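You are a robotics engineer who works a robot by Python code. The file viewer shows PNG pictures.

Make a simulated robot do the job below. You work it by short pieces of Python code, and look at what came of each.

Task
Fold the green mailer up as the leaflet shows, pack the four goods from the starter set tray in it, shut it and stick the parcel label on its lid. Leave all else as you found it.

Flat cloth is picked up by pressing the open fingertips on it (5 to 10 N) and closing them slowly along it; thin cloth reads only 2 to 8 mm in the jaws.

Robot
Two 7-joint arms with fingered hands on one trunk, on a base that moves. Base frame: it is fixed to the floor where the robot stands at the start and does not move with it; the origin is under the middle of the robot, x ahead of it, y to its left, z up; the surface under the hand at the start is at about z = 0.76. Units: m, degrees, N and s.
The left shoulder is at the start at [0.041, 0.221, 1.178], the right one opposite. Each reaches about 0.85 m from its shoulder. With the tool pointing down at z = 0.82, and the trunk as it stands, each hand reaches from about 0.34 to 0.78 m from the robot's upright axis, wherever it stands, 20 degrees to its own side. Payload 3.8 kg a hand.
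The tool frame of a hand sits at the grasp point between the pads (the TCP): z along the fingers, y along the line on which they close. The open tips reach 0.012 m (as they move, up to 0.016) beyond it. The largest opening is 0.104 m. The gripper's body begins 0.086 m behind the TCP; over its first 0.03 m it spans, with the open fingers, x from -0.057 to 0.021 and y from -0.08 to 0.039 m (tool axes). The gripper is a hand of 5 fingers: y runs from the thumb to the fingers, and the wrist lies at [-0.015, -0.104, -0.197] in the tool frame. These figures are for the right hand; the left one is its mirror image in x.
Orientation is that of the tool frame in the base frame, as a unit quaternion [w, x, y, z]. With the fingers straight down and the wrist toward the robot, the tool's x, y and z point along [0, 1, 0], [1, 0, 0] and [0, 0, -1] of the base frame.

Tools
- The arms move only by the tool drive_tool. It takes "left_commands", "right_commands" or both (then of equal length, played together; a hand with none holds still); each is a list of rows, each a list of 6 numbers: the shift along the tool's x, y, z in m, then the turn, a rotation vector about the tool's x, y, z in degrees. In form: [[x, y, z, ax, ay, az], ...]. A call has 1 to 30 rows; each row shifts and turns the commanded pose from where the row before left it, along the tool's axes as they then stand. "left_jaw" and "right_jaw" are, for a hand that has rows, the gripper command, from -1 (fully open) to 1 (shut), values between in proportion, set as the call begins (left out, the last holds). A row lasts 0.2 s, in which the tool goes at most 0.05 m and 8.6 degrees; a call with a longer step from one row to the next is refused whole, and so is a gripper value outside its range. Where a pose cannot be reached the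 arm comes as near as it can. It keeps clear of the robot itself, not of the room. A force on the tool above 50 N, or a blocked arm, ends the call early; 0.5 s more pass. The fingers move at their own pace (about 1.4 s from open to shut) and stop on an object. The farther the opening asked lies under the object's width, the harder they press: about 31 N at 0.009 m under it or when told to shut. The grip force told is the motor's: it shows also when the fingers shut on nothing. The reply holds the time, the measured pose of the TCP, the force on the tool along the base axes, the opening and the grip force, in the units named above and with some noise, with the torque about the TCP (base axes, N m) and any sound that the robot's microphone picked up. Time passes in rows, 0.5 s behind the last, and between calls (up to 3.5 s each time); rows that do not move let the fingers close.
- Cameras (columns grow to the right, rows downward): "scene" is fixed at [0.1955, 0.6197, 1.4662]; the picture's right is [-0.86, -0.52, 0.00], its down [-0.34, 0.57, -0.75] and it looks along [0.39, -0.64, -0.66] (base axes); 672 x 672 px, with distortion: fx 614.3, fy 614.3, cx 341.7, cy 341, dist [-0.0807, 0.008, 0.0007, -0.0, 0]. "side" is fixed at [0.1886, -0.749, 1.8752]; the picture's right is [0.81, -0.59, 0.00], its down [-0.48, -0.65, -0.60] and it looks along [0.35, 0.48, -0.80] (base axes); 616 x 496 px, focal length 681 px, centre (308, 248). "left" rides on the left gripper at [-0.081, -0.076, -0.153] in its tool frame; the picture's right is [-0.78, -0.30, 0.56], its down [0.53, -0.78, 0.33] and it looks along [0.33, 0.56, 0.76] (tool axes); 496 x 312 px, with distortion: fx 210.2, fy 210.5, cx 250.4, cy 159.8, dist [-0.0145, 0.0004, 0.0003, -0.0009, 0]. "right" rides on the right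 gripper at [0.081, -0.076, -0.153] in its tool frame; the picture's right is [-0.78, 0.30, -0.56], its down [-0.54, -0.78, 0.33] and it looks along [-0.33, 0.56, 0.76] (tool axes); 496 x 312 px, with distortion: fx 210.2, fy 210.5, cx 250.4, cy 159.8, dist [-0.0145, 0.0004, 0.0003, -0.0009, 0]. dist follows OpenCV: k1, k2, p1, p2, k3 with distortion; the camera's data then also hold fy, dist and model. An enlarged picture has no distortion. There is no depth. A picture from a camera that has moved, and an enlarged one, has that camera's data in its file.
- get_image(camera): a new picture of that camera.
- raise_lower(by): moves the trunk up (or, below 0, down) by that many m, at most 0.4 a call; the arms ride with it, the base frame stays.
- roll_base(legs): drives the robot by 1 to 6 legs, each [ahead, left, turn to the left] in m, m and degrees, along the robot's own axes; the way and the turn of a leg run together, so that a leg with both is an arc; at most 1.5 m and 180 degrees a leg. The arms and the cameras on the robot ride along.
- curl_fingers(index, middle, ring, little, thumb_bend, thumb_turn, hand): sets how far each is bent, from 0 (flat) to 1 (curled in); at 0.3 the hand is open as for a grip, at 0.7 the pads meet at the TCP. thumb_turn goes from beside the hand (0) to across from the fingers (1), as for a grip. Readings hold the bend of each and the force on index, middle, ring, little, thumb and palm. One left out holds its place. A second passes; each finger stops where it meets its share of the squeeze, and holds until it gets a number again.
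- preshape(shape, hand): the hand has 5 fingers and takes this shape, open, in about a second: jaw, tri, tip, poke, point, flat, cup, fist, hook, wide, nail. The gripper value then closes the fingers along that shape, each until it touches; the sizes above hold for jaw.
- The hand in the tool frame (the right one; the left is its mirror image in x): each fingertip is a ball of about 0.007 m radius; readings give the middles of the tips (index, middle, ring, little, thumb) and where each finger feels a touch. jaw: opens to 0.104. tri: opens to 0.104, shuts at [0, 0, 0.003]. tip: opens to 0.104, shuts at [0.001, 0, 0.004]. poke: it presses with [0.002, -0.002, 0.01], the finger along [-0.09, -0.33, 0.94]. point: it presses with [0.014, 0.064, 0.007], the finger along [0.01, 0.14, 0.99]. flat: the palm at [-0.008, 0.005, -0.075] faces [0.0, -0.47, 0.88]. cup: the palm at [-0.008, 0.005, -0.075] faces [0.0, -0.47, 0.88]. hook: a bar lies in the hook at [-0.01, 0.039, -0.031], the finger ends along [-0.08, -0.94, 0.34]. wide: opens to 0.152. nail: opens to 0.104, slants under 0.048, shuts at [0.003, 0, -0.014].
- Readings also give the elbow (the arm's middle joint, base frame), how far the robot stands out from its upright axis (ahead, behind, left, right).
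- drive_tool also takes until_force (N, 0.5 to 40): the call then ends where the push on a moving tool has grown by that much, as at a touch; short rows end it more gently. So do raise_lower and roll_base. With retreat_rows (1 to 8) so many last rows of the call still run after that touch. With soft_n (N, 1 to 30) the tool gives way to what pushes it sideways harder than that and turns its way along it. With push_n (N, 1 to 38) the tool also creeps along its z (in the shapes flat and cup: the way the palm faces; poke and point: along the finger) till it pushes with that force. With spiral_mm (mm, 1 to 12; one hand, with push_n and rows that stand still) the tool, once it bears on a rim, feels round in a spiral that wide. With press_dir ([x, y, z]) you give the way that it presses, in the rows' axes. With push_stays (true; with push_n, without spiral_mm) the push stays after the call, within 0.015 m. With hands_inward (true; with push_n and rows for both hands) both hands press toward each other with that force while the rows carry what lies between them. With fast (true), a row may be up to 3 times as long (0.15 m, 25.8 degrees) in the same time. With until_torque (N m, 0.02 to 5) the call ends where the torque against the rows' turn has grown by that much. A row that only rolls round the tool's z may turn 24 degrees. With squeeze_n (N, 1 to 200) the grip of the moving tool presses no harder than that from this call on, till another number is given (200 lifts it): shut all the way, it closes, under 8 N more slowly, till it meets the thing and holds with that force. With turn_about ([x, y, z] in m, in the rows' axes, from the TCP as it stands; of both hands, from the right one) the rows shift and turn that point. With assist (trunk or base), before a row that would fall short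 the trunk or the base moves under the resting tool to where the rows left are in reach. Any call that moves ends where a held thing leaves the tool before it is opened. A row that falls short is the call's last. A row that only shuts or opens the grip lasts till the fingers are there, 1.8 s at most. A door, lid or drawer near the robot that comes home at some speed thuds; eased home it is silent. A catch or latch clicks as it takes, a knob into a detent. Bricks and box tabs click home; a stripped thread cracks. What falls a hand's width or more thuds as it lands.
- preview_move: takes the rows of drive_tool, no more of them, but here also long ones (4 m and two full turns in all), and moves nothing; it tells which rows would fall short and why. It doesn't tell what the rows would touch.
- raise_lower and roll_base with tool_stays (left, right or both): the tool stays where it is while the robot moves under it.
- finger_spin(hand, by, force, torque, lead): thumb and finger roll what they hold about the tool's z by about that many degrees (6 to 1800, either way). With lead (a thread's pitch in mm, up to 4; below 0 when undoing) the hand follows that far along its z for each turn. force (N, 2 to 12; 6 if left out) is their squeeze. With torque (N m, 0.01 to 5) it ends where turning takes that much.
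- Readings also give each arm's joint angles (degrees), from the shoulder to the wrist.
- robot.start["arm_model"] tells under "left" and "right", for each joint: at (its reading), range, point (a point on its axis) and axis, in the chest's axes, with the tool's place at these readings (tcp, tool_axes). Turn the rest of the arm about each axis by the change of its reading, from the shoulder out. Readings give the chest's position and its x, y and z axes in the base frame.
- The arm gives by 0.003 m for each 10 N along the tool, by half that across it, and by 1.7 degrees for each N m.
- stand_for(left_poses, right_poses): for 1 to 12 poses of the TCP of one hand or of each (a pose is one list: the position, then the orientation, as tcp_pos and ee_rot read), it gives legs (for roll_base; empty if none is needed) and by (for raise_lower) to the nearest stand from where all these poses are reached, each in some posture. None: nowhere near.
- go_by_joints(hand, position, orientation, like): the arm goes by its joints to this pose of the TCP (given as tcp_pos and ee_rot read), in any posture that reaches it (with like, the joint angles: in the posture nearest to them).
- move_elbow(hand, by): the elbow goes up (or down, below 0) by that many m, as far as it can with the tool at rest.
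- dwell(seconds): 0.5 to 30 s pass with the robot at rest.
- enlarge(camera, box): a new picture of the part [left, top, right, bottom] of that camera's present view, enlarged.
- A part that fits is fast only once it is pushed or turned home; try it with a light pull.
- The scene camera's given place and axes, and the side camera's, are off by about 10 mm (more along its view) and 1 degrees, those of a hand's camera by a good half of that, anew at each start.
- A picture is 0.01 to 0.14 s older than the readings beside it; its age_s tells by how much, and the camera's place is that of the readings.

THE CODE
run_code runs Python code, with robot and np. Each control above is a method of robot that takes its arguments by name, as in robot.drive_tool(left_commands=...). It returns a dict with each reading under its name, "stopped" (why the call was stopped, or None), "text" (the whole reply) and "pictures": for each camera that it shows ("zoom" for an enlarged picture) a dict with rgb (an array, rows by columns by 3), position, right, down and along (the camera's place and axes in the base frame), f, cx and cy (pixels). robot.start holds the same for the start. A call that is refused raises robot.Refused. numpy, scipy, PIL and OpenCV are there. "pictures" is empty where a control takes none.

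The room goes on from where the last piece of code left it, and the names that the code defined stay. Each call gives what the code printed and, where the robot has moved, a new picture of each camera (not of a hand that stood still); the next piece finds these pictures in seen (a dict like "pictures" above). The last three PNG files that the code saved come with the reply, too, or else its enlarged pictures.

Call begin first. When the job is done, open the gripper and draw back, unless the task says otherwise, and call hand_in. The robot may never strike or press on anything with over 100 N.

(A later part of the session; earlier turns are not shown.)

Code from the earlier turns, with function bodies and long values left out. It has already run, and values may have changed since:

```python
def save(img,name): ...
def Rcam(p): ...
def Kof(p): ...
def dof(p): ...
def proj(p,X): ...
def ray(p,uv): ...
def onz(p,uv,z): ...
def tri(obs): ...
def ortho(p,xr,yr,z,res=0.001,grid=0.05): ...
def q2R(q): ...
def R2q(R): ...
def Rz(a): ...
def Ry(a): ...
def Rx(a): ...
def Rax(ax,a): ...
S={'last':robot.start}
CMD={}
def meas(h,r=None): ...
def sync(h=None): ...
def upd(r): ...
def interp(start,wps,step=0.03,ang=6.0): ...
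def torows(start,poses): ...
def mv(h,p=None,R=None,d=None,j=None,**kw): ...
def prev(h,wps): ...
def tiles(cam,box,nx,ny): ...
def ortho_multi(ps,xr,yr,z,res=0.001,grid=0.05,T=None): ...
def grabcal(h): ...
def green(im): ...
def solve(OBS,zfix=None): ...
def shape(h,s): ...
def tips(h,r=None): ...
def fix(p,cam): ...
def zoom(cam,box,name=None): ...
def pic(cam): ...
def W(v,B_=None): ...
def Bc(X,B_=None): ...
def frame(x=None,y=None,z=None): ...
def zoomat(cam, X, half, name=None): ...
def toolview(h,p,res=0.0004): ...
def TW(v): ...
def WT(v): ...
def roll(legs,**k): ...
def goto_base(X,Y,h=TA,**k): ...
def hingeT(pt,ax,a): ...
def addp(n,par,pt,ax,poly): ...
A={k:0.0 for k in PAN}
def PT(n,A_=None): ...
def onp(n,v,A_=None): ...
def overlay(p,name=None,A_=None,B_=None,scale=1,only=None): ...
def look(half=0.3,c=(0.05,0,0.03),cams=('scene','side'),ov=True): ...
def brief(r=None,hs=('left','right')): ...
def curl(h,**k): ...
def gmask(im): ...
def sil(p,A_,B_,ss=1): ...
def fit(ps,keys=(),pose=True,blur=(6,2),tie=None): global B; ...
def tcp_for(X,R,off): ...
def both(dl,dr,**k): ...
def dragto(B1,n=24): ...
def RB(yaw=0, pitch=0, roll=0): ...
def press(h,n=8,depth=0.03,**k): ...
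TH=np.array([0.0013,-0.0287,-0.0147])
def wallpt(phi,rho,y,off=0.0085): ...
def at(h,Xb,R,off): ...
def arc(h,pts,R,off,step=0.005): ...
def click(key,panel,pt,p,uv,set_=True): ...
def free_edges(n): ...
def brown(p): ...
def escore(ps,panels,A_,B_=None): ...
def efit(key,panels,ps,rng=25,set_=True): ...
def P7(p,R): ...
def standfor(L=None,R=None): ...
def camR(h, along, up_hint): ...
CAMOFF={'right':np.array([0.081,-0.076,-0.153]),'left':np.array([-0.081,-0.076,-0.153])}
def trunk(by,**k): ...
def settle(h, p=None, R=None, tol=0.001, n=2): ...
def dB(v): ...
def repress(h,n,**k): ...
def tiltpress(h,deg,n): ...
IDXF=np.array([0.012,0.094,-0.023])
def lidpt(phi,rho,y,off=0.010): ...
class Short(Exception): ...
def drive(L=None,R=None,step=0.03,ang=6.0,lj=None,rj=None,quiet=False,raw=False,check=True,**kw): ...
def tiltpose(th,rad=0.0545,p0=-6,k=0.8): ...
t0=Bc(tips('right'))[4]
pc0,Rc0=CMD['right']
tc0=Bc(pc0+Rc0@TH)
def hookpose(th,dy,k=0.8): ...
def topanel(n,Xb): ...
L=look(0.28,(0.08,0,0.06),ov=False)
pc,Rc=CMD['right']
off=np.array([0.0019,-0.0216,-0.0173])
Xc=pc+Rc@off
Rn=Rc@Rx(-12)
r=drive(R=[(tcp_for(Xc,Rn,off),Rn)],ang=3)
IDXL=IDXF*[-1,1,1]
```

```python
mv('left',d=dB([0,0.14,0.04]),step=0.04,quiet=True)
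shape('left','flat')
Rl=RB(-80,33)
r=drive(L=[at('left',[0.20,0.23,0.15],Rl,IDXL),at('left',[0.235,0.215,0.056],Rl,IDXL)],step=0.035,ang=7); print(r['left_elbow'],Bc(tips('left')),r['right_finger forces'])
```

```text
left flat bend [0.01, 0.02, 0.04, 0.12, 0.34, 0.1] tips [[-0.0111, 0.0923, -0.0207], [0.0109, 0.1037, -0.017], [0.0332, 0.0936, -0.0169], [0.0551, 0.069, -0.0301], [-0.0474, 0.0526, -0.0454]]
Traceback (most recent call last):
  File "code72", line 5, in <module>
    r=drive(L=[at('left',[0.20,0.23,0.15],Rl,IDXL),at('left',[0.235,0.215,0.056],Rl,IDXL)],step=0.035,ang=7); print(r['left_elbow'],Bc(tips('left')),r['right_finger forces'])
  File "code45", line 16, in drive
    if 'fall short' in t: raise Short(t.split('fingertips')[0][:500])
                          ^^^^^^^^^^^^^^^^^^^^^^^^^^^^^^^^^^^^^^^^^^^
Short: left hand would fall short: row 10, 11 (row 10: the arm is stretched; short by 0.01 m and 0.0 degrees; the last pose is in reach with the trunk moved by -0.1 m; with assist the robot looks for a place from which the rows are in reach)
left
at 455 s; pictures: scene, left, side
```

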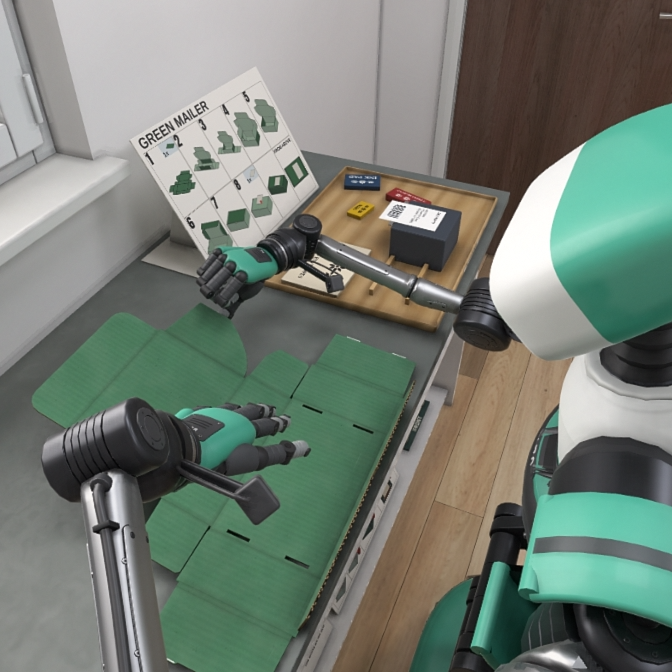

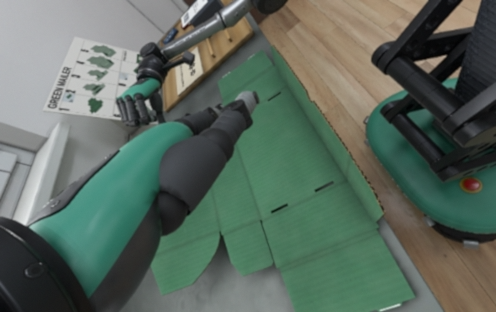

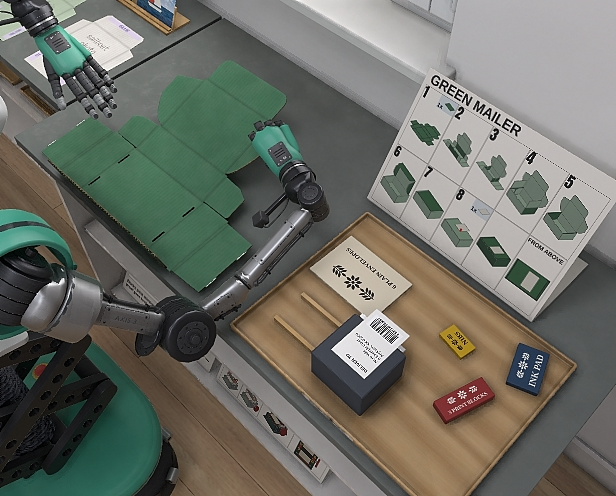

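```python
Rl=RB(-70,32)
r=drive(L=[at('left',[0.19,0.23,0.15],Rl,IDXL),at('left',[0.22,0.215,0.052],Rl,IDXL)],step=0.035,ang=7); print(r['left_elbow'],Bc(tips('left')),r['right_finger forces'],r.get('right_touch'))
L=look(0.2,(0.15,0.05,0.06),ov=False)
```

```text
L box [207.1 284.6 -22.6] err [-1.4  1.8 -5.3] 1.0d Fbox [0.3 0.5 0.2] w 0.0 ff [0.0, 0.1, 0.1, 0.0, 0.1, 0.1]
[0.2743, 0.6046, 0.9326] [[0.2201 0.2147 0.0444]
 [0.2445 0.212  0.049 ]
 [0.2624 0.2287 0.0479]
 [0.2746 0.2602 0.0477]
 [0.1775 0.2481 0.0469]] [0.0, 0.0, 0.1, 0.1, 0.0, 0.1] None
at 457 s; pictures: scene, left, side, a.png, b.png
```

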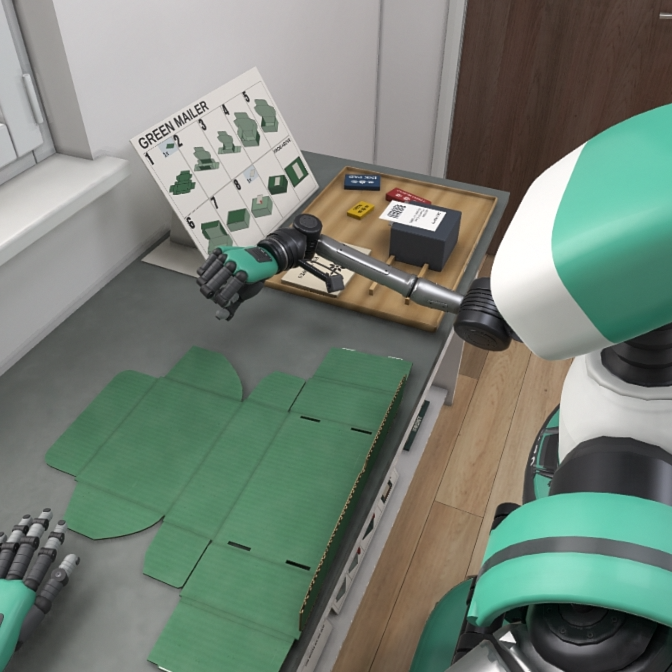

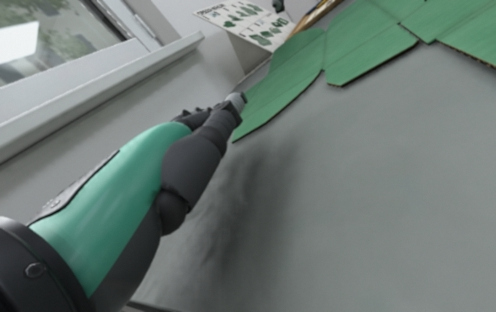

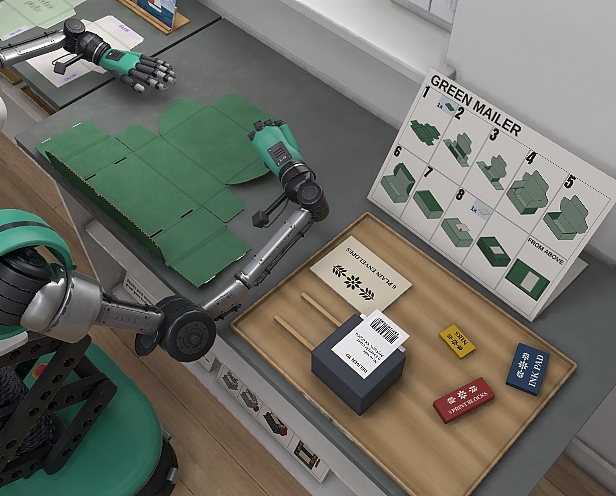

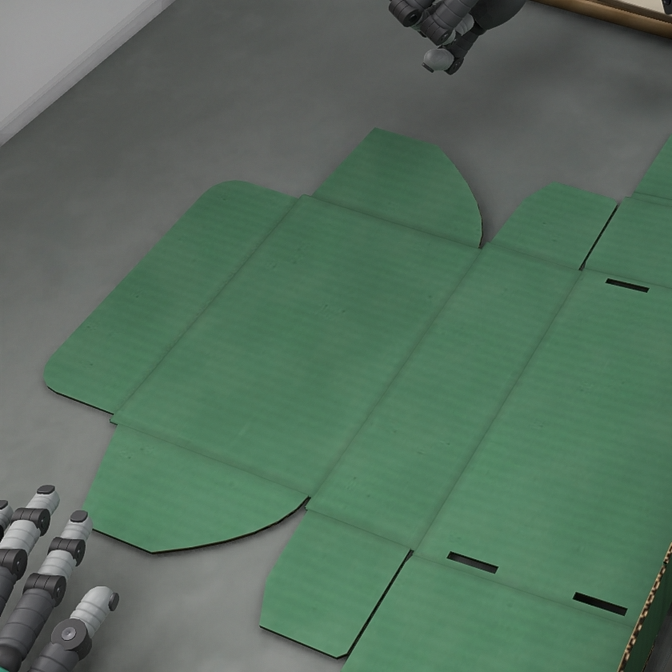

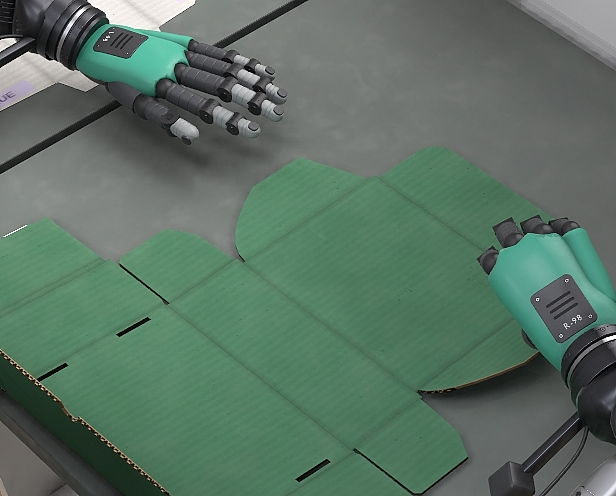

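```python
mv('left',d=dB([-0.06,0,0.10]),quiet=True)
mv('right',d=dB([-0.03,-0.10,0.02]),R=RB(65,20),quiet=True)
r=upd(robot.move_elbow(hand='right',by=0.1)); sync('right'); print(r['right_elbow'])
shape('left','tip'); shape('right','flat')
A.update(K=2,lid=0,DR=20,F=84)
L=look(0.3,(0.08,0,0.03)); fit(list(L.values()),['K','lid','DR'],blur=(6,2,1)); efit('F',['F','FeL','FeR'],list(L.values())); overlay(L['scene'],'a.png'); overlay(L['side'],'b.png');
```

```text
[0.3731, -0.2704, 1.0217]
left tip bend [0.3, 0.91, 0.94, 0.93, 0.33, 0.93] tips [[-0.0015, 0.0585, 0.002], [0.0094, -0.0027, -0.0433], [0.0252, -0.0069, -0.0529], [0.0369, -0.007, -0.0569], [-0.0072, -0.0534, 0.0033]]
right flat bend [0.07, 0.02, 0.04, 0.12, 0.73, 0.25] tips [[0.011, 0.0898, -0.0182], [-0.0111, 0.1039, -0.0167], [-0.0321, 0.0942, -0.0198], [-0.0557, 0.0689, -0.0288], [0.0456, 0.0538, -0.0458]]
B [0.5091 0.1579 0.76  ] 9.84 {'K': np.float64(-5.0), 'lid': np.float64(6.5), 'DR': np.float64(29.4)}
F = 87.0 per view [86.5 88.5] [0.31 0.16]
at 466 s; pictures: scene, right, left, side, a.png, b.png
```

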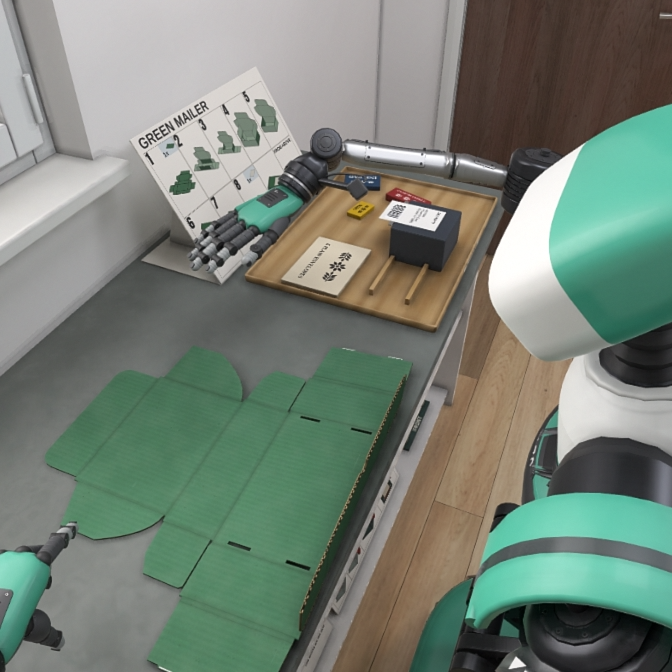

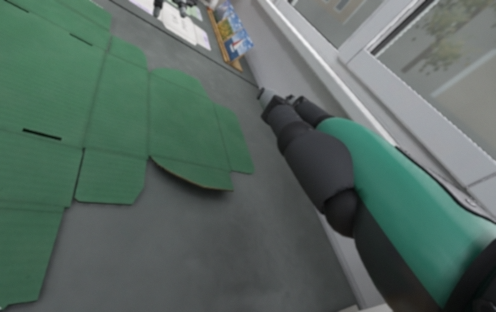

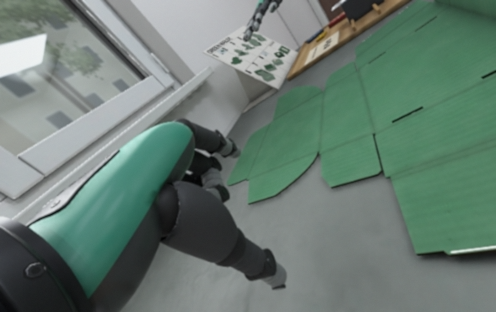

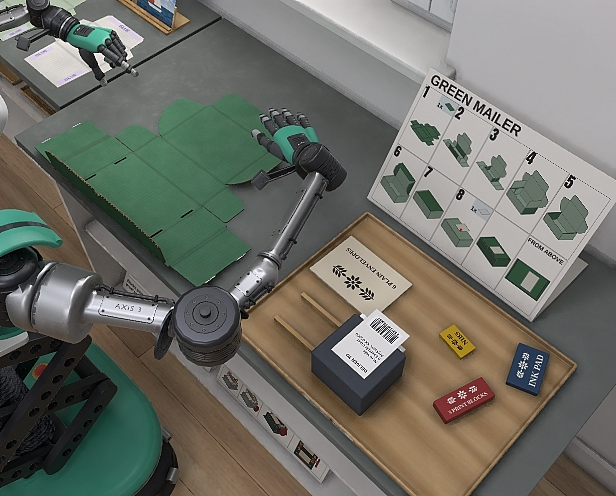

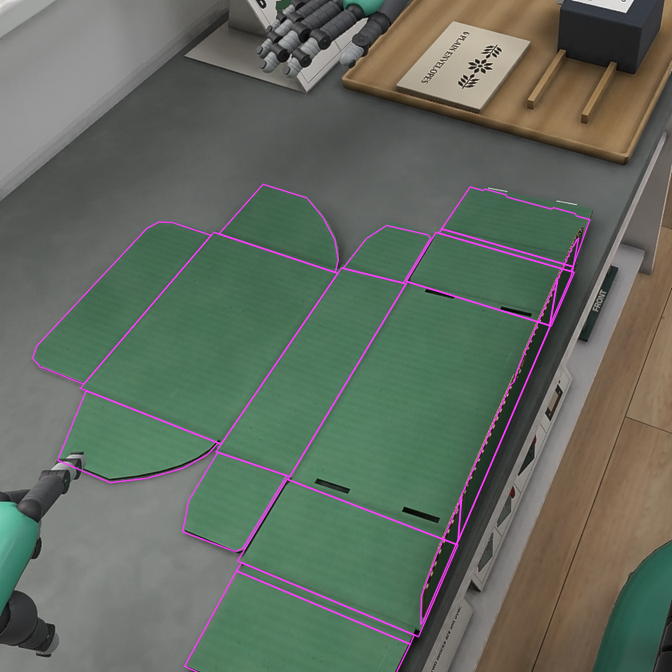

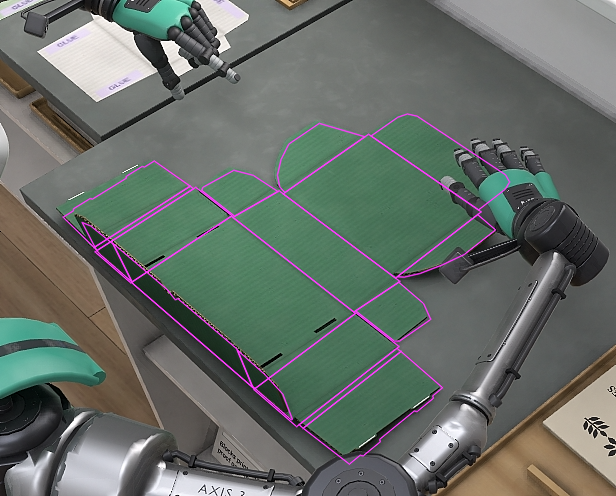

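```python
def hold2(h,x,y,yaw,n=16,pit=0.3,roll=0,z0=0.12):
    R=RB(yaw,pit,roll)
    drive(**{h[0].upper():[(W([x,y,z0]),R),(W([x,y,0.028]),R)]},**{h[0]+'j':-1},quiet=True)
    mv(h,d=[0,0,-0.03],step=0.002,until_force=3,quiet=True)
    r=upd(robot.drive_tool(push_n=n,push_stays=True,**{h+'_commands':[[0]*6]*5})); sync(h)
    for i in range(3):
        f=r[h+'_finger forces']; d=f[0]-f[4]
        if abs(d)<0.45*n: break
        r=upd(robot.drive_tool(push_n=n,push_stays=True,**{h+'_commands':[[0,0,0,-np.sign(d)*0.35,0,0]]*3+[[0]*6]*3})); sync(h)
    brief(r,(h,)); return r
hold2('left',0.0,-0.02,-86)
Rf=RB(66,20)
drive(R=[at('right',[0.22,-0.215,0.06],Rf,IDXF)])
A.update(K=2,lid=0,DR=22)
L=look(0.3,(0.08,0,0.03)); fit(list(L.values()),['K','lid','DR'],blur=(6,2,1)); efit('F',['F','FeL','FeR'],list(L.values())); overlay(L['scene'],'a.png'); overlay(L['side'],'b.png');
print(Bc(tips('right')),S['last']['right_elbow'])
```

```text
L box [ -2.4 -20.6  12.1] err [0. 0. 0.] 0.0d Fbox [ 0.1 -0.6 16.9] w 0.0895 ff [8.9, 0.0, 0.0, 0.0, 7.5, 0.1]
R box [ 196.1 -291.9    6.3] err [-2.3  1.1  0.1] 0.3d Fbox [-0.4  0.9  0.2] w 0.0 ff [0.1, 0.1, 0.0, 0.1, 0.1, 0.0]
B [0.506  0.1579 0.76  ] 9.92 {'K': np.float64(4.1), 'lid': np.float64(2.0), 'DR': np.float64(27.5)}
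F = 79.5 per view [79.5 79.5] [0.5  0.18]
[[ 0.221  -0.213   0.0628]
 [ 0.2465 -0.2119  0.0603]
 [ 0.262  -0.2294  0.0626]
 [ 0.273  -0.2619  0.066 ]
 [ 0.1776 -0.2421  0.0705]] [0.3822, -0.2526, 0.9738]
at 480 s; pictures: scene, right, left, side, a.png, b.png
```

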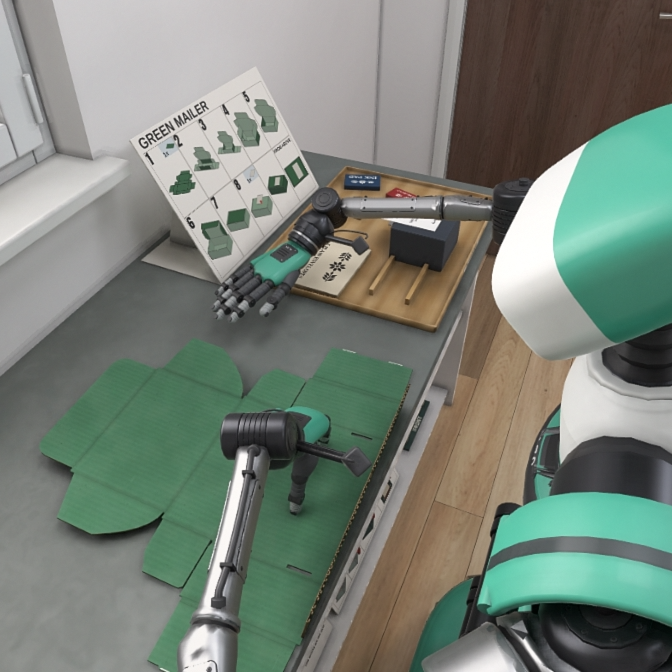

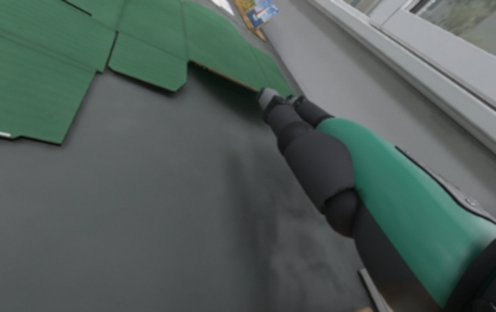

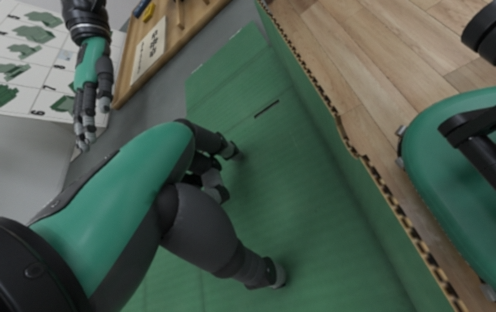

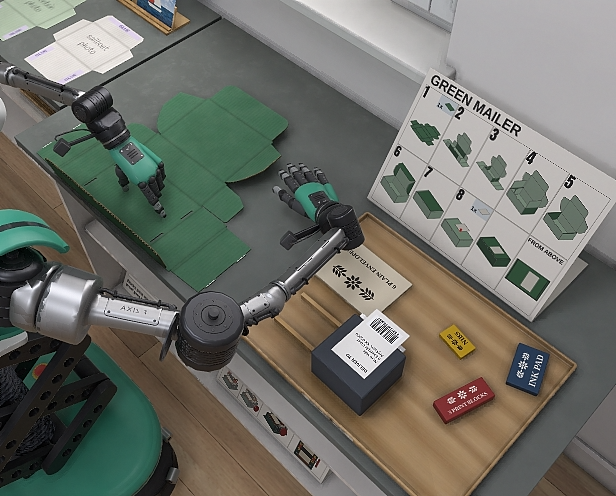

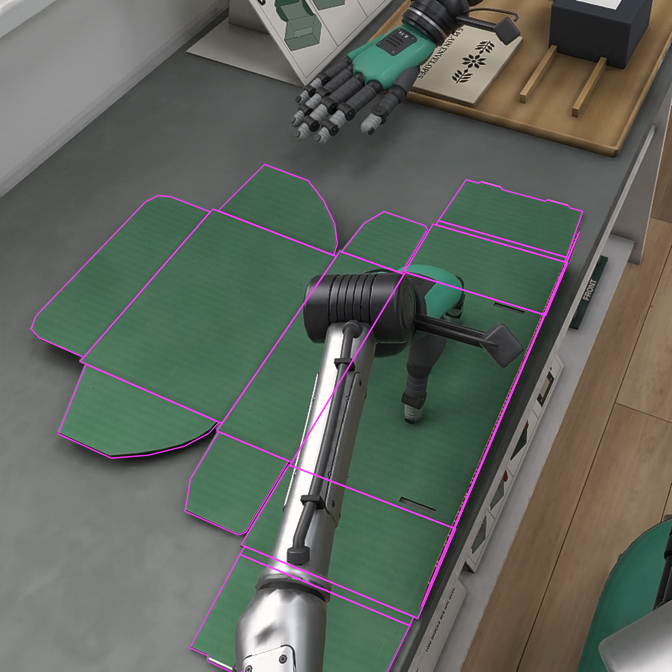

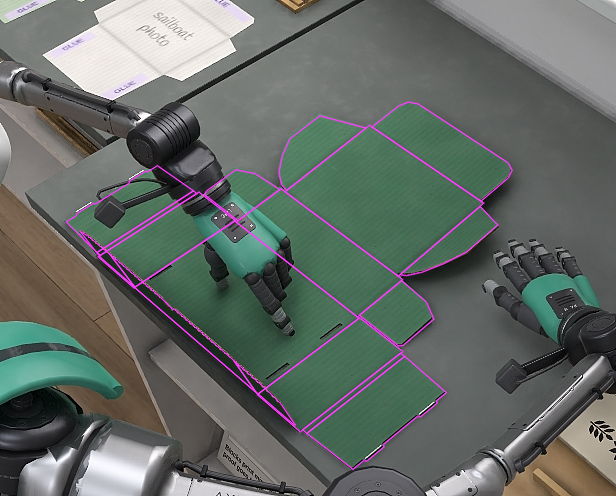

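```python
Rf=RB(68,20)
def rstep(X,R,step=0.006,off=None):
    r=drive(R=[at('right',X,R,IDXF if off is None else off)],step=step,ang=2.5)
    print('   touch',r.get('right_touch'),'hold',r['left_finger forces'][0],r['left_finger forces'][4],'elb',r['right_elbow']); return r
rstep([0.232,-0.20,0.011],Rf,0.012)
print(Bc(tips('right')))
rstep([0.235,-0.122,0.011],Rf)
rstep([0.233,-0.112,0.032],RB(72,28))
rstep([0.228,-0.092,0.05],RB(76,34))
A.update(K=18,lid=5)
L=look(0.28,(0.08,0,0.05)); fit(list(L.values()),['K','lid','DR'],blur=(6,2,1)); overlay(L['scene'],'a.png'); overlay(L['side'],'b.png');
```

```text
R box [ 212.7 -278.5  -43.7] err [-0.4  0.5 -0.9] 0.4d Fbox [ 0.2 -0.2 -1. ] w 0.0 ff [0.1, 0.0, 0.0, 0.0, 0.0, 0.0]
   touch None hold 8.6 7.5 elb [0.4035, -0.2206, 0.9518]
[[ 0.2324 -0.1988  0.0131]
 [ 0.2579 -0.197   0.0106]
 [ 0.2738 -0.214   0.0129]
 [ 0.2859 -0.2461  0.0161]
 [ 0.1899 -0.2293  0.0207]]
R box [ 214.9 -200.7  -43.1] err [-1.1  0.2 -0.3] 0.3d Fbox [ 0.4 -0.2  0.7] w 0.0962 ff [0.1, 0.0, 0.1, 0.1, 0.1, 0.0]
   touch None hold 9.1 7.3 elb [0.4062, -0.2123, 0.9491]
R box [ 219.8 -185.6  -33.4] err [-2.  -1.6 -1. ] 0.4d Fbox [ 0.  -0.5 -1.4] w 0.0962 ff [1.3, 0.1, 0.1, 0.1, 0.0, 0.1]
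   touch [[0.0164, 0.0994, -0.0301], None, None, None, None] hold 9.1 6.9 elb [0.4124, -0.1968, 0.9298]
R box [ 221.6 -160.4  -21.7] err [-1.9 -2.7 -0.1] 0.3d Fbox [ 0.3 -2.4 -1.7] w 0.0 ff [0.2, 0.1, 0.0, 0.0, 2.7, 0.0]
   touch [None, None, None, None, [0.0482, 0.0622, -0.0476]] hold 8.9 7.3 elb [0.4183, -0.1749, 0.9229]
B [0.5059 0.1582 0.76  ] 9.89 {'K': np.float64(20.2), 'lid': np.float64(3.6), 'DR': np.float64(33.8)}
at 492 s; pictures: scene, right, side, a.png, b.png
```

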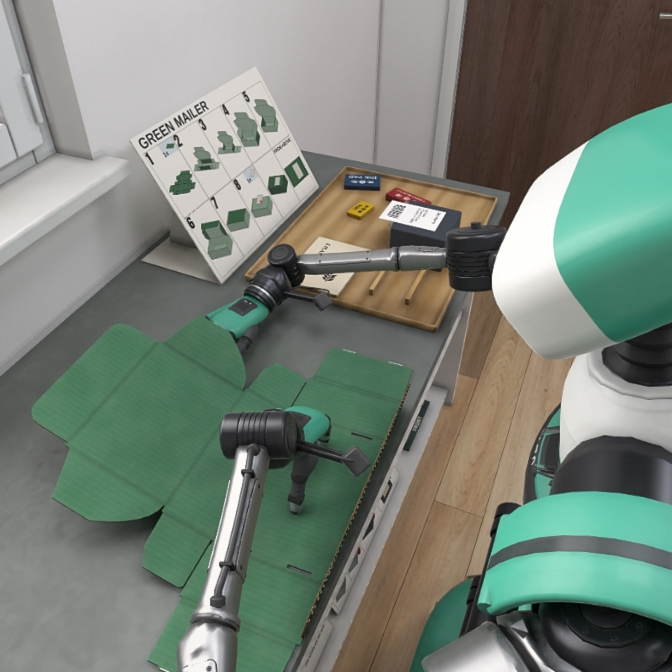

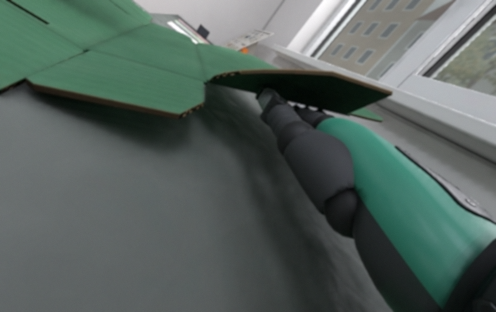

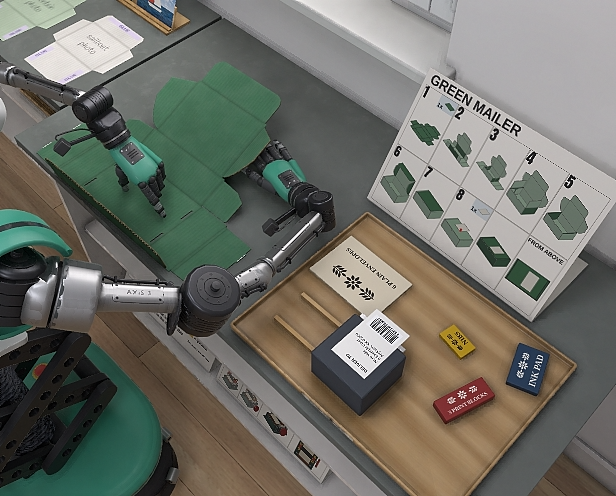

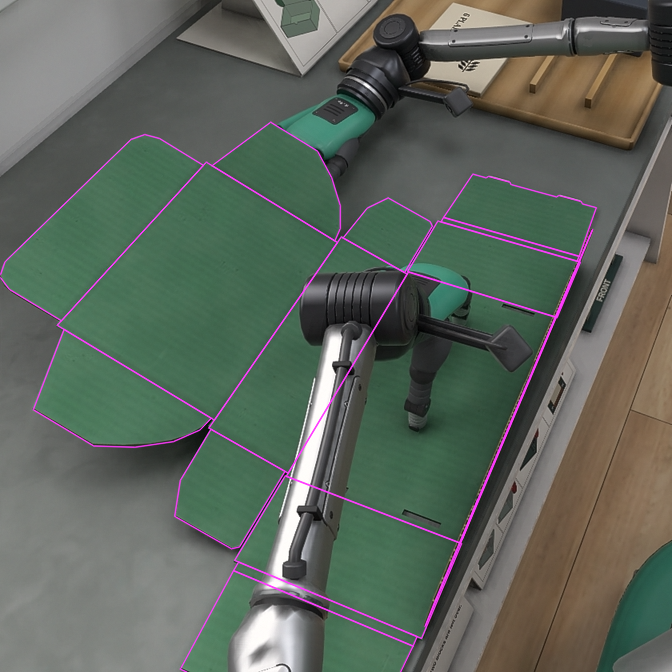

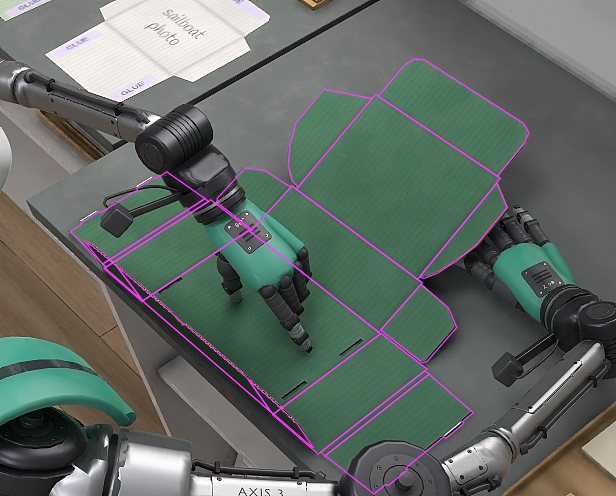

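```python
rstep([0.228,-0.070,0.052],RB(80,35))
pc0,Rc0=CMD['right']; tc0=Bc(pc0+Rc0@IDXF)
def swing(th,k=0.85):
    h=np.array([0.0765,0,0.0015]); X=h+Rax([0,-1,0],th)@(tc0-h)
    return X,Rax(dB([0,-1,0]),th*k)@Rc0
print(prev('right',[at('right',*swing(t),IDXF) for t in range(10,110,10)])[:300])
for th in (12,26,42):
    rstep(*swing(th),step=0.008)
A.update(K=62,lid=8)
L=look(0.28,(0.05,0,0.1)); fit(list(L.values()),['K','lid','DR'],blur=(6,2,1)); overlay(L['scene'],'a.png'); overlay(L['side'],'b.png');
```

```text
R box [ 227.9 -135.9  -21.3] err [-0.7 -1.1 -0.5] 0.4d Fbox [ 0.8 -0.7 -2.9] w 0.0 ff [0.1, 0.1, 0.0, 0.0, 2.8, 0.0]
   touch [None, None, None, None, [0.0471, 0.0634, -0.0482]] hold 9.7 7.0 elb [0.4289, -0.1418, 0.9193]
every row is in reach
right fingertips at the last pose, as now bent (base frame): [[0.492, 0.158, 0.903], [0.487, 0.165, 0.927], [0.492, 0.153, 0.946], [0.501, 0.125, 0.964], [0.494, 0.12, 0.868]]
R box [ 227.3 -135.2   10.9] err [-0.5 -0.4 -0. ] 0.3d Fbox [ 2.  -1.2 -1.2] w 0.0 ff [0.1, 0.1, 0.1, 0.0, 3.5, 0.0]
   touch [None, None, None, None, [0.0495, 0.0609, -0.0481]] hold 8.6 8.1 elb [0.4135, -0.1759, 0.9179]
R box [ 216.8 -135.3   44.6] err [-1.7 -0.7 -1.6] 0.4d Fbox [ 1.7 -1.3 -2.3] w 0.0 ff [0.0, 0.0, 0.1, 0.1, 3.7, 0.1]
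   touch [None, None, None, None, [0.0492, 0.0618, -0.0485]] hold 9.8 6.5 elb [0.395, -0.2085, 0.9146]
R box [ 196.4 -136.    81.9] err [-1.8 -1.4  0.2] 0.4d Fbox [ 1.4 -1.4 -2.2] w 0.0 ff [0.0, 0.0, 0.0, 0.1, 2.6, 0.0]
   touch [None, None, None, None, [0.0493, 0.0618, -0.0478]] hold 9.8 6.6 elb [0.3699, -0.2379, 0.9149]
B [0.5049 0.1586 0.76  ] 10.5 {'K': np.float64(67.6), 'lid': np.float64(7.9), 'DR': np.float64(27.3)}
at 503 s; pictures: scene, right, side, a.png, b.png
```

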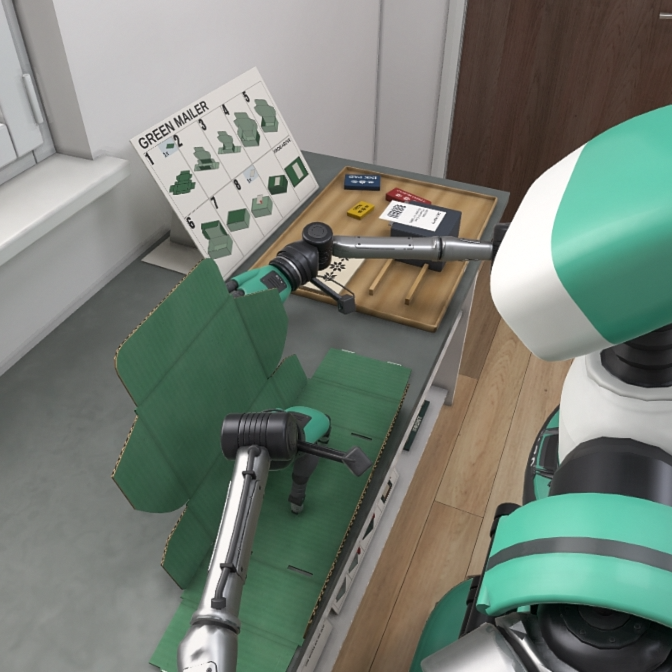

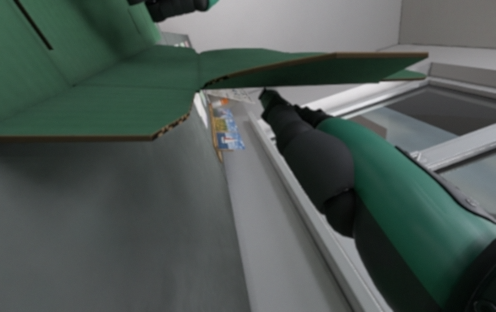

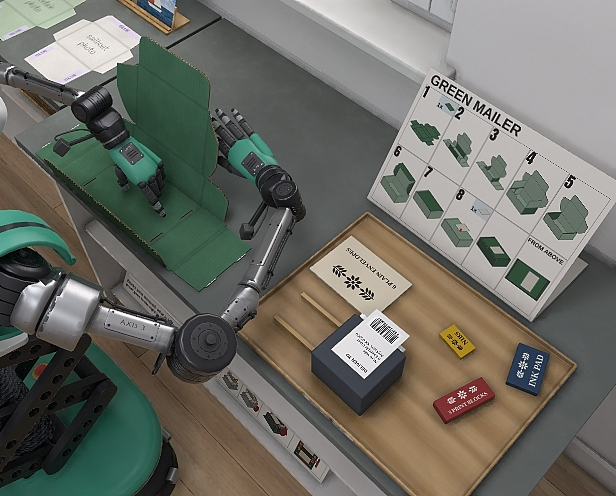

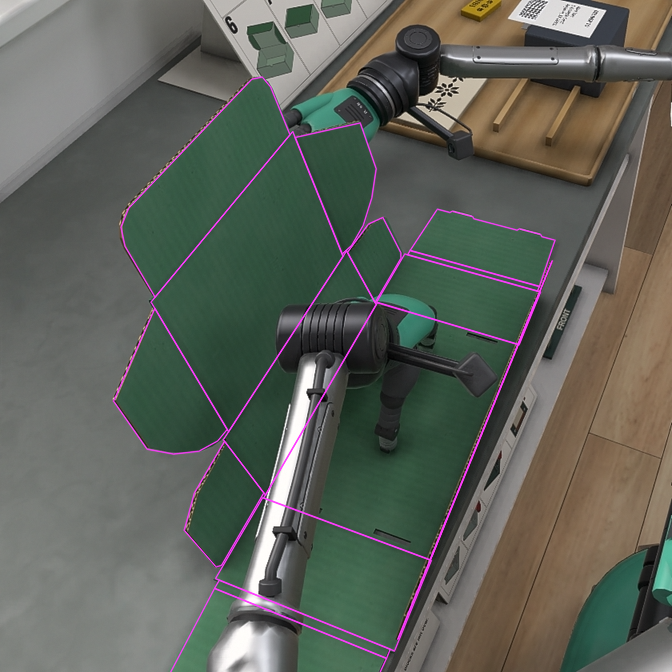

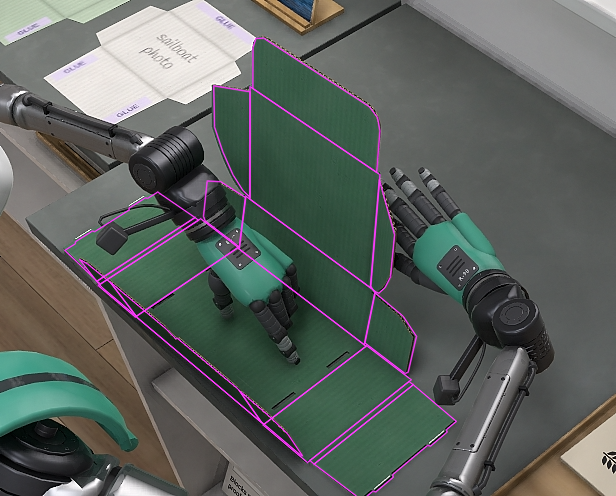

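```python
for th in (52,60):
    rstep(*swing(th),step=0.008)
rstep(*swing(28),step=0.012)
mv('left',d=[0,0,0.04],quiet=True)
mv('left',W([-0.01,0.10,0.12]),quiet=True)
print(prev('left',[(W([-0.005,0.245,0.12]),RB(-20)),(W([-0.005,0.245,0.02]),RB(-10))])[:300])
hold2('left',-0.003,0.243,-12,n=20)
A.update(K=55,lid=2)
L=look(0.3,(0.05,0,0.1)); fit(list(L.values()),['K','lid','DR'],blur=(6,2,1)); overlay(L['scene'],'a.png'); overlay(L['side'],'b.png'); print(Bc(tips('left')))
```

```text
R box [ 178.9 -136.2   99.5] err [-1.6 -1.6 -0.3] 0.8d Fbox [ 1.4 -5.8 -0.9] w 0.0 ff [0.1, 0.0, 0.1, 0.0, 6.2, 0.0]
   touch [None, None, None, None, [0.0446, 0.0624, -0.0475]] hold 10.3 6.2 elb [0.3478, -0.2525, 0.9138]
R box [ 164.1 -135.7  113.2] err [-0.8 -1.   1. ] 0.7d Fbox [ 1.5 -5.4 -2.2] w 0.0 ff [0.1, 0.0, 0.0, 0.0, 5.7, 0.0]
   touch [None, None, None, None, [0.0458, 0.0632, -0.0479]] hold 10.3 6.7 elb [0.3339, -0.2659, 0.9071]
R box [ 213.6 -137.1   51.5] err [-1.9 -2.5  0.8] 0.6d Fbox [ 1.4 -3.7  0.3] w 0.0 ff [0.0, 0.0, 0.0, 0.0, 4.2, 0.0]
   touch [None, None, None, None, [0.0442, 0.0636, -0.0466]] hold 9.9 6.4 elb [0.3914, -0.2093, 0.9112]
left hand would fall short: row 1, 2 (row 1: joint 4 at its end (1 is at the shoulder); short by 0.018 m and 9.0 degrees; the last pose is in reach with the trunk moved by 0.05 m; with assist the robot looks for a place from which the rows are in reach)
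left fingertips at the last pose, as now bent 
Traceback (most recent call last):
  File "code78", line 8, in <module>
    hold2('left',-0.003,0.243,-12,n=20)
    ~~~~~^^^^^^^^^^^^^^^^^^^^^^^^^^^^^^
  File "code75", line 4, in hold2
    drive(**{h[0].upper():[(W([x,y,z0]),R),(W([x,y,0.028]),R)]},**{h[0]+'j':-1},quiet=True)
    ~~~~~^^^^^^^^^^^^^^^^^^^^^^^^^^^^^^^^^^^^^^^^^^^^^^^^^^^^^^^^^^^^^^^^^^^^^^^^^^^^^^^^^^
  File "code45", line 16, in drive
    if 'fall short' in t: raise Short(t.split('fingertips')[0][:500])
                          ^^^^^^^^^^^^^^^^^^^^^^^^^^^^^^^^^^^^^^^^^^^
Short: left hand would fall short: row 10, 11, 13 (row 10: joint 4 at its end (1 is at the shoulder); short by 0.005 m and 3.0 degrees; the last pose is in reach with the trunk moved by 0.05 m; with assist the robot looks for a place from which the rows are in reach)
left
at 514 s; pictures: scene, right, left, side
```

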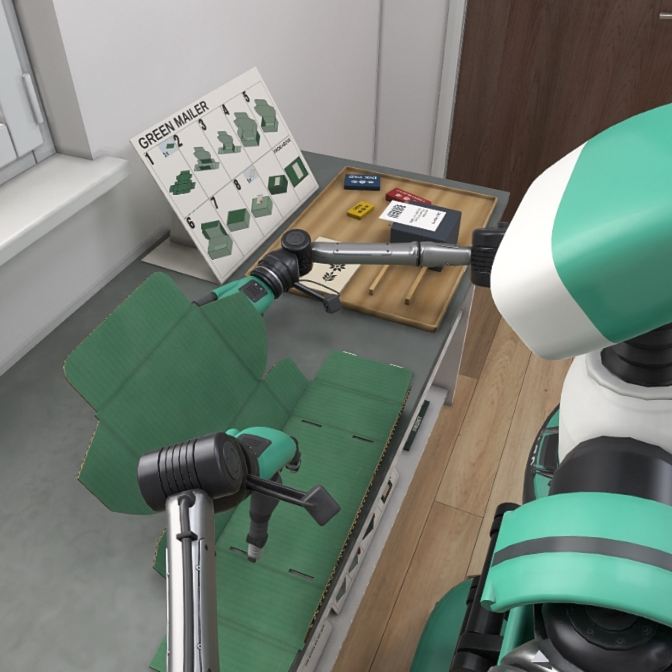

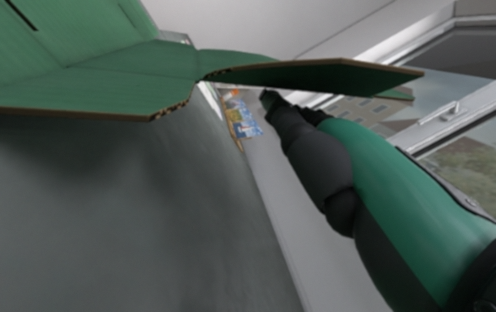

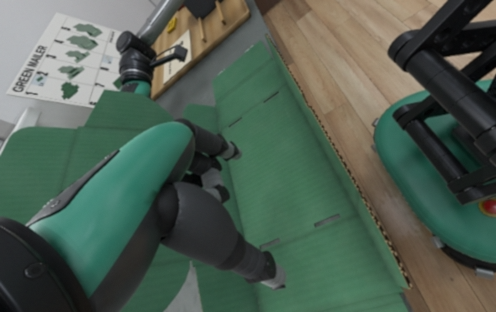

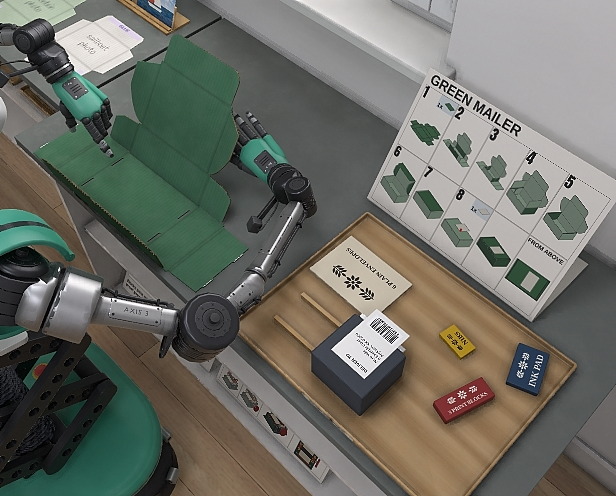

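```python
rstep(*swing(14),step=0.012)
hold2('left',0.0,0.232,-32,n=20)
A.update(K=55,lid=2)
L=look(0.3,(0.05,0,0.1)); fit(list(L.values()),['K','lid','DR'],blur=(6,2,1)); overlay(L['scene'],'a.png'); overlay(L['side'],'b.png'); print(Bc(tips('left'))); print(Bc(tips('right')))
```

```text
R box [ 225.1 -136.3   15.9] err [-1.  -1.5 -0.1] 0.4d Fbox [-0.2  0.1  1.2] w 0.0 ff [0.0, 0.0, 0.0, 0.0, 0.0, 0.0]
   touch None hold 0.0 0.0 elb [0.411, -0.1793, 0.9114]
L box [  1.8 232.3   9. ] err [0. 0. 0.] 0.0d Fbox [ 0.3  1.1 19.6] w 0.0966 ff [8.4, 0.0, 0.1, 0.1, 11.2, 0.0]
B [0.5025 0.1632 0.76  ] 10.06 {'K': np.float64(52.4), 'lid': np.float64(1.2), 'DR': np.float64(26.1)}
[[ 0.053   0.1957  0.0077]
 [ 0.0035  0.2373  0.0554]
 [ 0.0097  0.2532  0.0634]
 [ 0.0147  0.2624  0.0702]
 [-0.0487  0.2593  0.0078]]
[[ 0.2142 -0.0729  0.0829]
 [ 0.2358 -0.0659  0.0941]
 [ 0.2545 -0.0795  0.098 ]
 [ 0.2733 -0.1084  0.0987]
 [ 0.1788 -0.112   0.0773]]
at 523 s; pictures: scene, right, left, side, a.png, b.png
```

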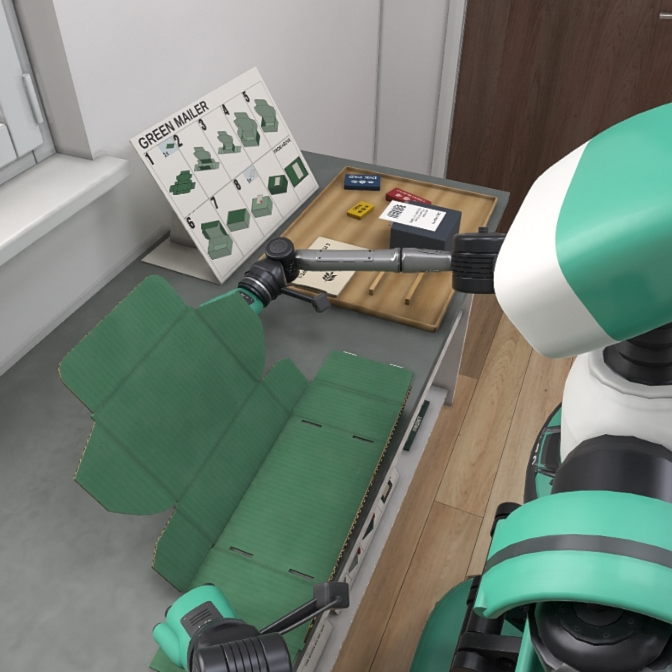

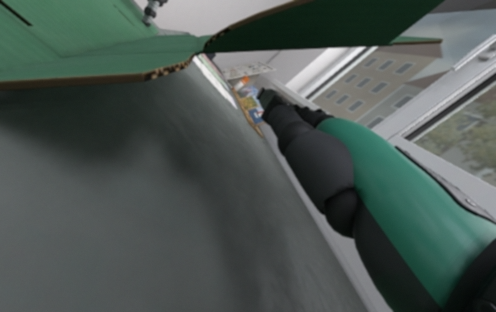

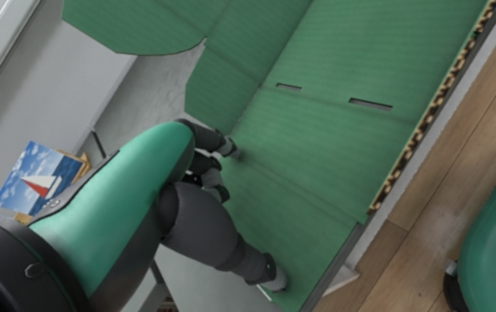

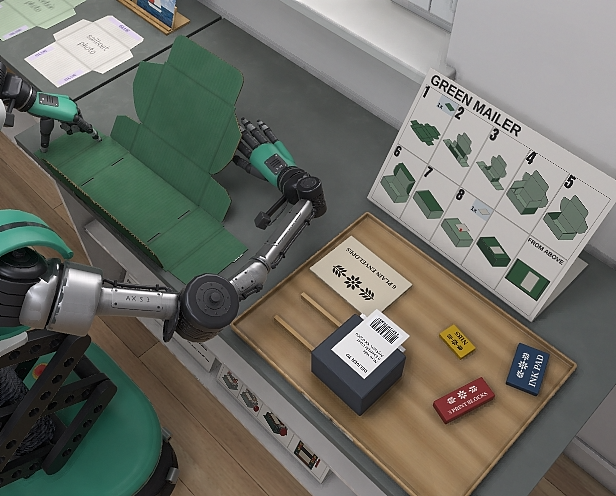

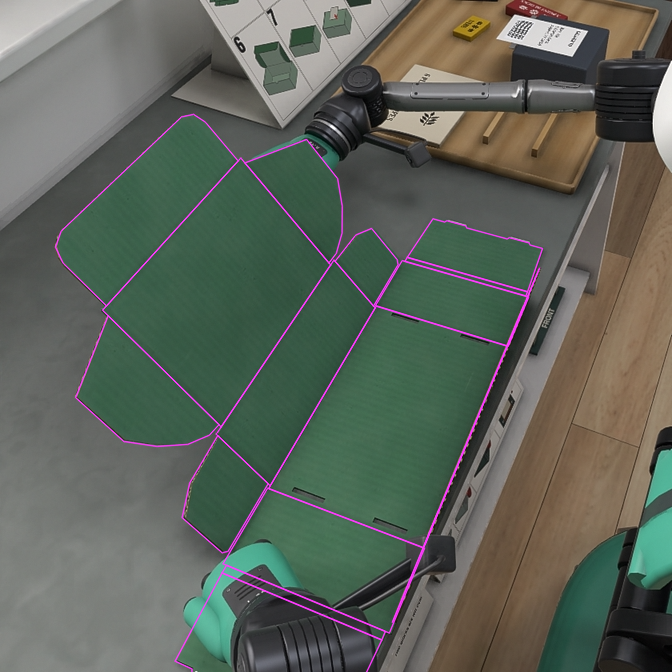

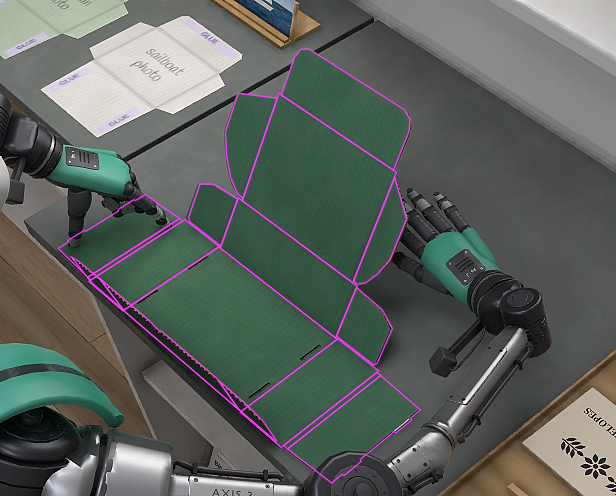

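```python
THF=np.array([0.046,0.055,-0.046])
def lidpose(th,y=-0.088,rho=0.118):
    R=Rax(dB([0,-1,0]),0.7*(th-20))@RB(82,35); return at('right',lidpt(th,rho,y,0.010),R,THF)
for th in (45,80,125):
    p,R=lidpose(th); print(th,'cam',Bc(p+R@CAMOFF['right']),'wrist',Bc(p+R@[-0.015,-0.104,-0.197]))
print(prev('right',[lidpose(t) for t in range(45,135,10)])[:200])
def go(h,pose,step=0.008,ang=3):
    r=drive(**{h[0].upper():[pose]},step=step,ang=ang); o='left' if h=='right' else 'right'
    print('   touch',r.get(h+'_touch'),'hold',r[o+'_finger forces'],'elb',r[h+'_elbow']); return r
go('right',lidpose(44))
for th in (70,90,105): go('right',lidpose(th))
A.update(K=103,lid=7)
L=look(0.3,(0.0,0,0.1)); fit(list(L.values()),['K','lid'],blur=(6,2,1)); overlay(L['scene'],'a.png'); overlay(L['side'],'b.png');
```

```text
45 cam [ 0.1078 -0.2502  0.0723] wrist [ 0.1861 -0.3112  0.1179]
80 cam [ 0.0553 -0.2502  0.0864] wrist [ 0.1076 -0.3112  0.1603]
125 cam [-0.0115 -0.2502  0.0517] wrist [-0.0056 -0.3112  0.1421]
every row is in reach
right fingertips at the last pose, as now bent (base frame): [[0.508, 0.188, 0.903], [0.507, 0.197, 0.927], [0.515, 0.186, 0.945], [0.529, 0.159, 0.963], [0.505, 0.147, 0.87]]
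R box [ 226.7 -115.4   21.5] err [-2.3 -3.  -0.9] 0.5d Fbox [ 0.   0.7 -0.6] w 0.0 ff [0.0, 0.1, 0.0, 0.0, 0.0, 0.0]
   touch None hold [10.1, 0.0, 0.1, 0.0, 11.1, 0.0] elb [0.4132, -0.1727, 0.9116]
R box [ 199.9 -114.9   77.8] err [-0.9 -2.2  0.9] 0.5d Fbox [ 1.1 -0.4 -0.5] w 0.0 ff [0.0, 0.1, 0.0, 0.0, 0.9, 0.0]
   touch [None, None, None, None, [0.0476, 0.0634, -0.049]] hold [10.5, 0.1, 0.1, 0.0, 11.1, 0.0] elb [0.3777, -0.2243, 0.9094]
R box [ 164.8 -112.2  106.6] err [-2.2  0.4  0.1] 0.6d Fbox [1.6 0.1 0.1] w 0.0 ff [0.0, 0.1, 0.1, 0.0, 1.5, 0.1]
   touch [None, None, None, None, [0.0496, 0.061, -0.0493]] hold [10.0, 0.0, 0.1, 0.0, 10.2, 0.0] elb [0.3416, -0.2541, 0.9024]
R box [ 135.5 -114.3  119.4] err [-1.3 -1.6 -0.5] 0.4d Fbox [ 0.8 -0.   0.2] w 0.0 ff [0.1, 0.0, 0.1, 0.0, 1.2, 0.0]
   touch [None, None, None, None, [0.0502, 0.0617, -0.048]] hold [10.4, 0.0, 0.1, 0.0, 9.7, 0.0] elb [0.3117, -0.2696, 0.8994]
B [0.5    0.1636 0.76  ] 9.78 {'K': np.float64(101.0), 'lid': np.float64(5.5)}
at 535 s; pictures: scene, right, side, a.png, b.png
```

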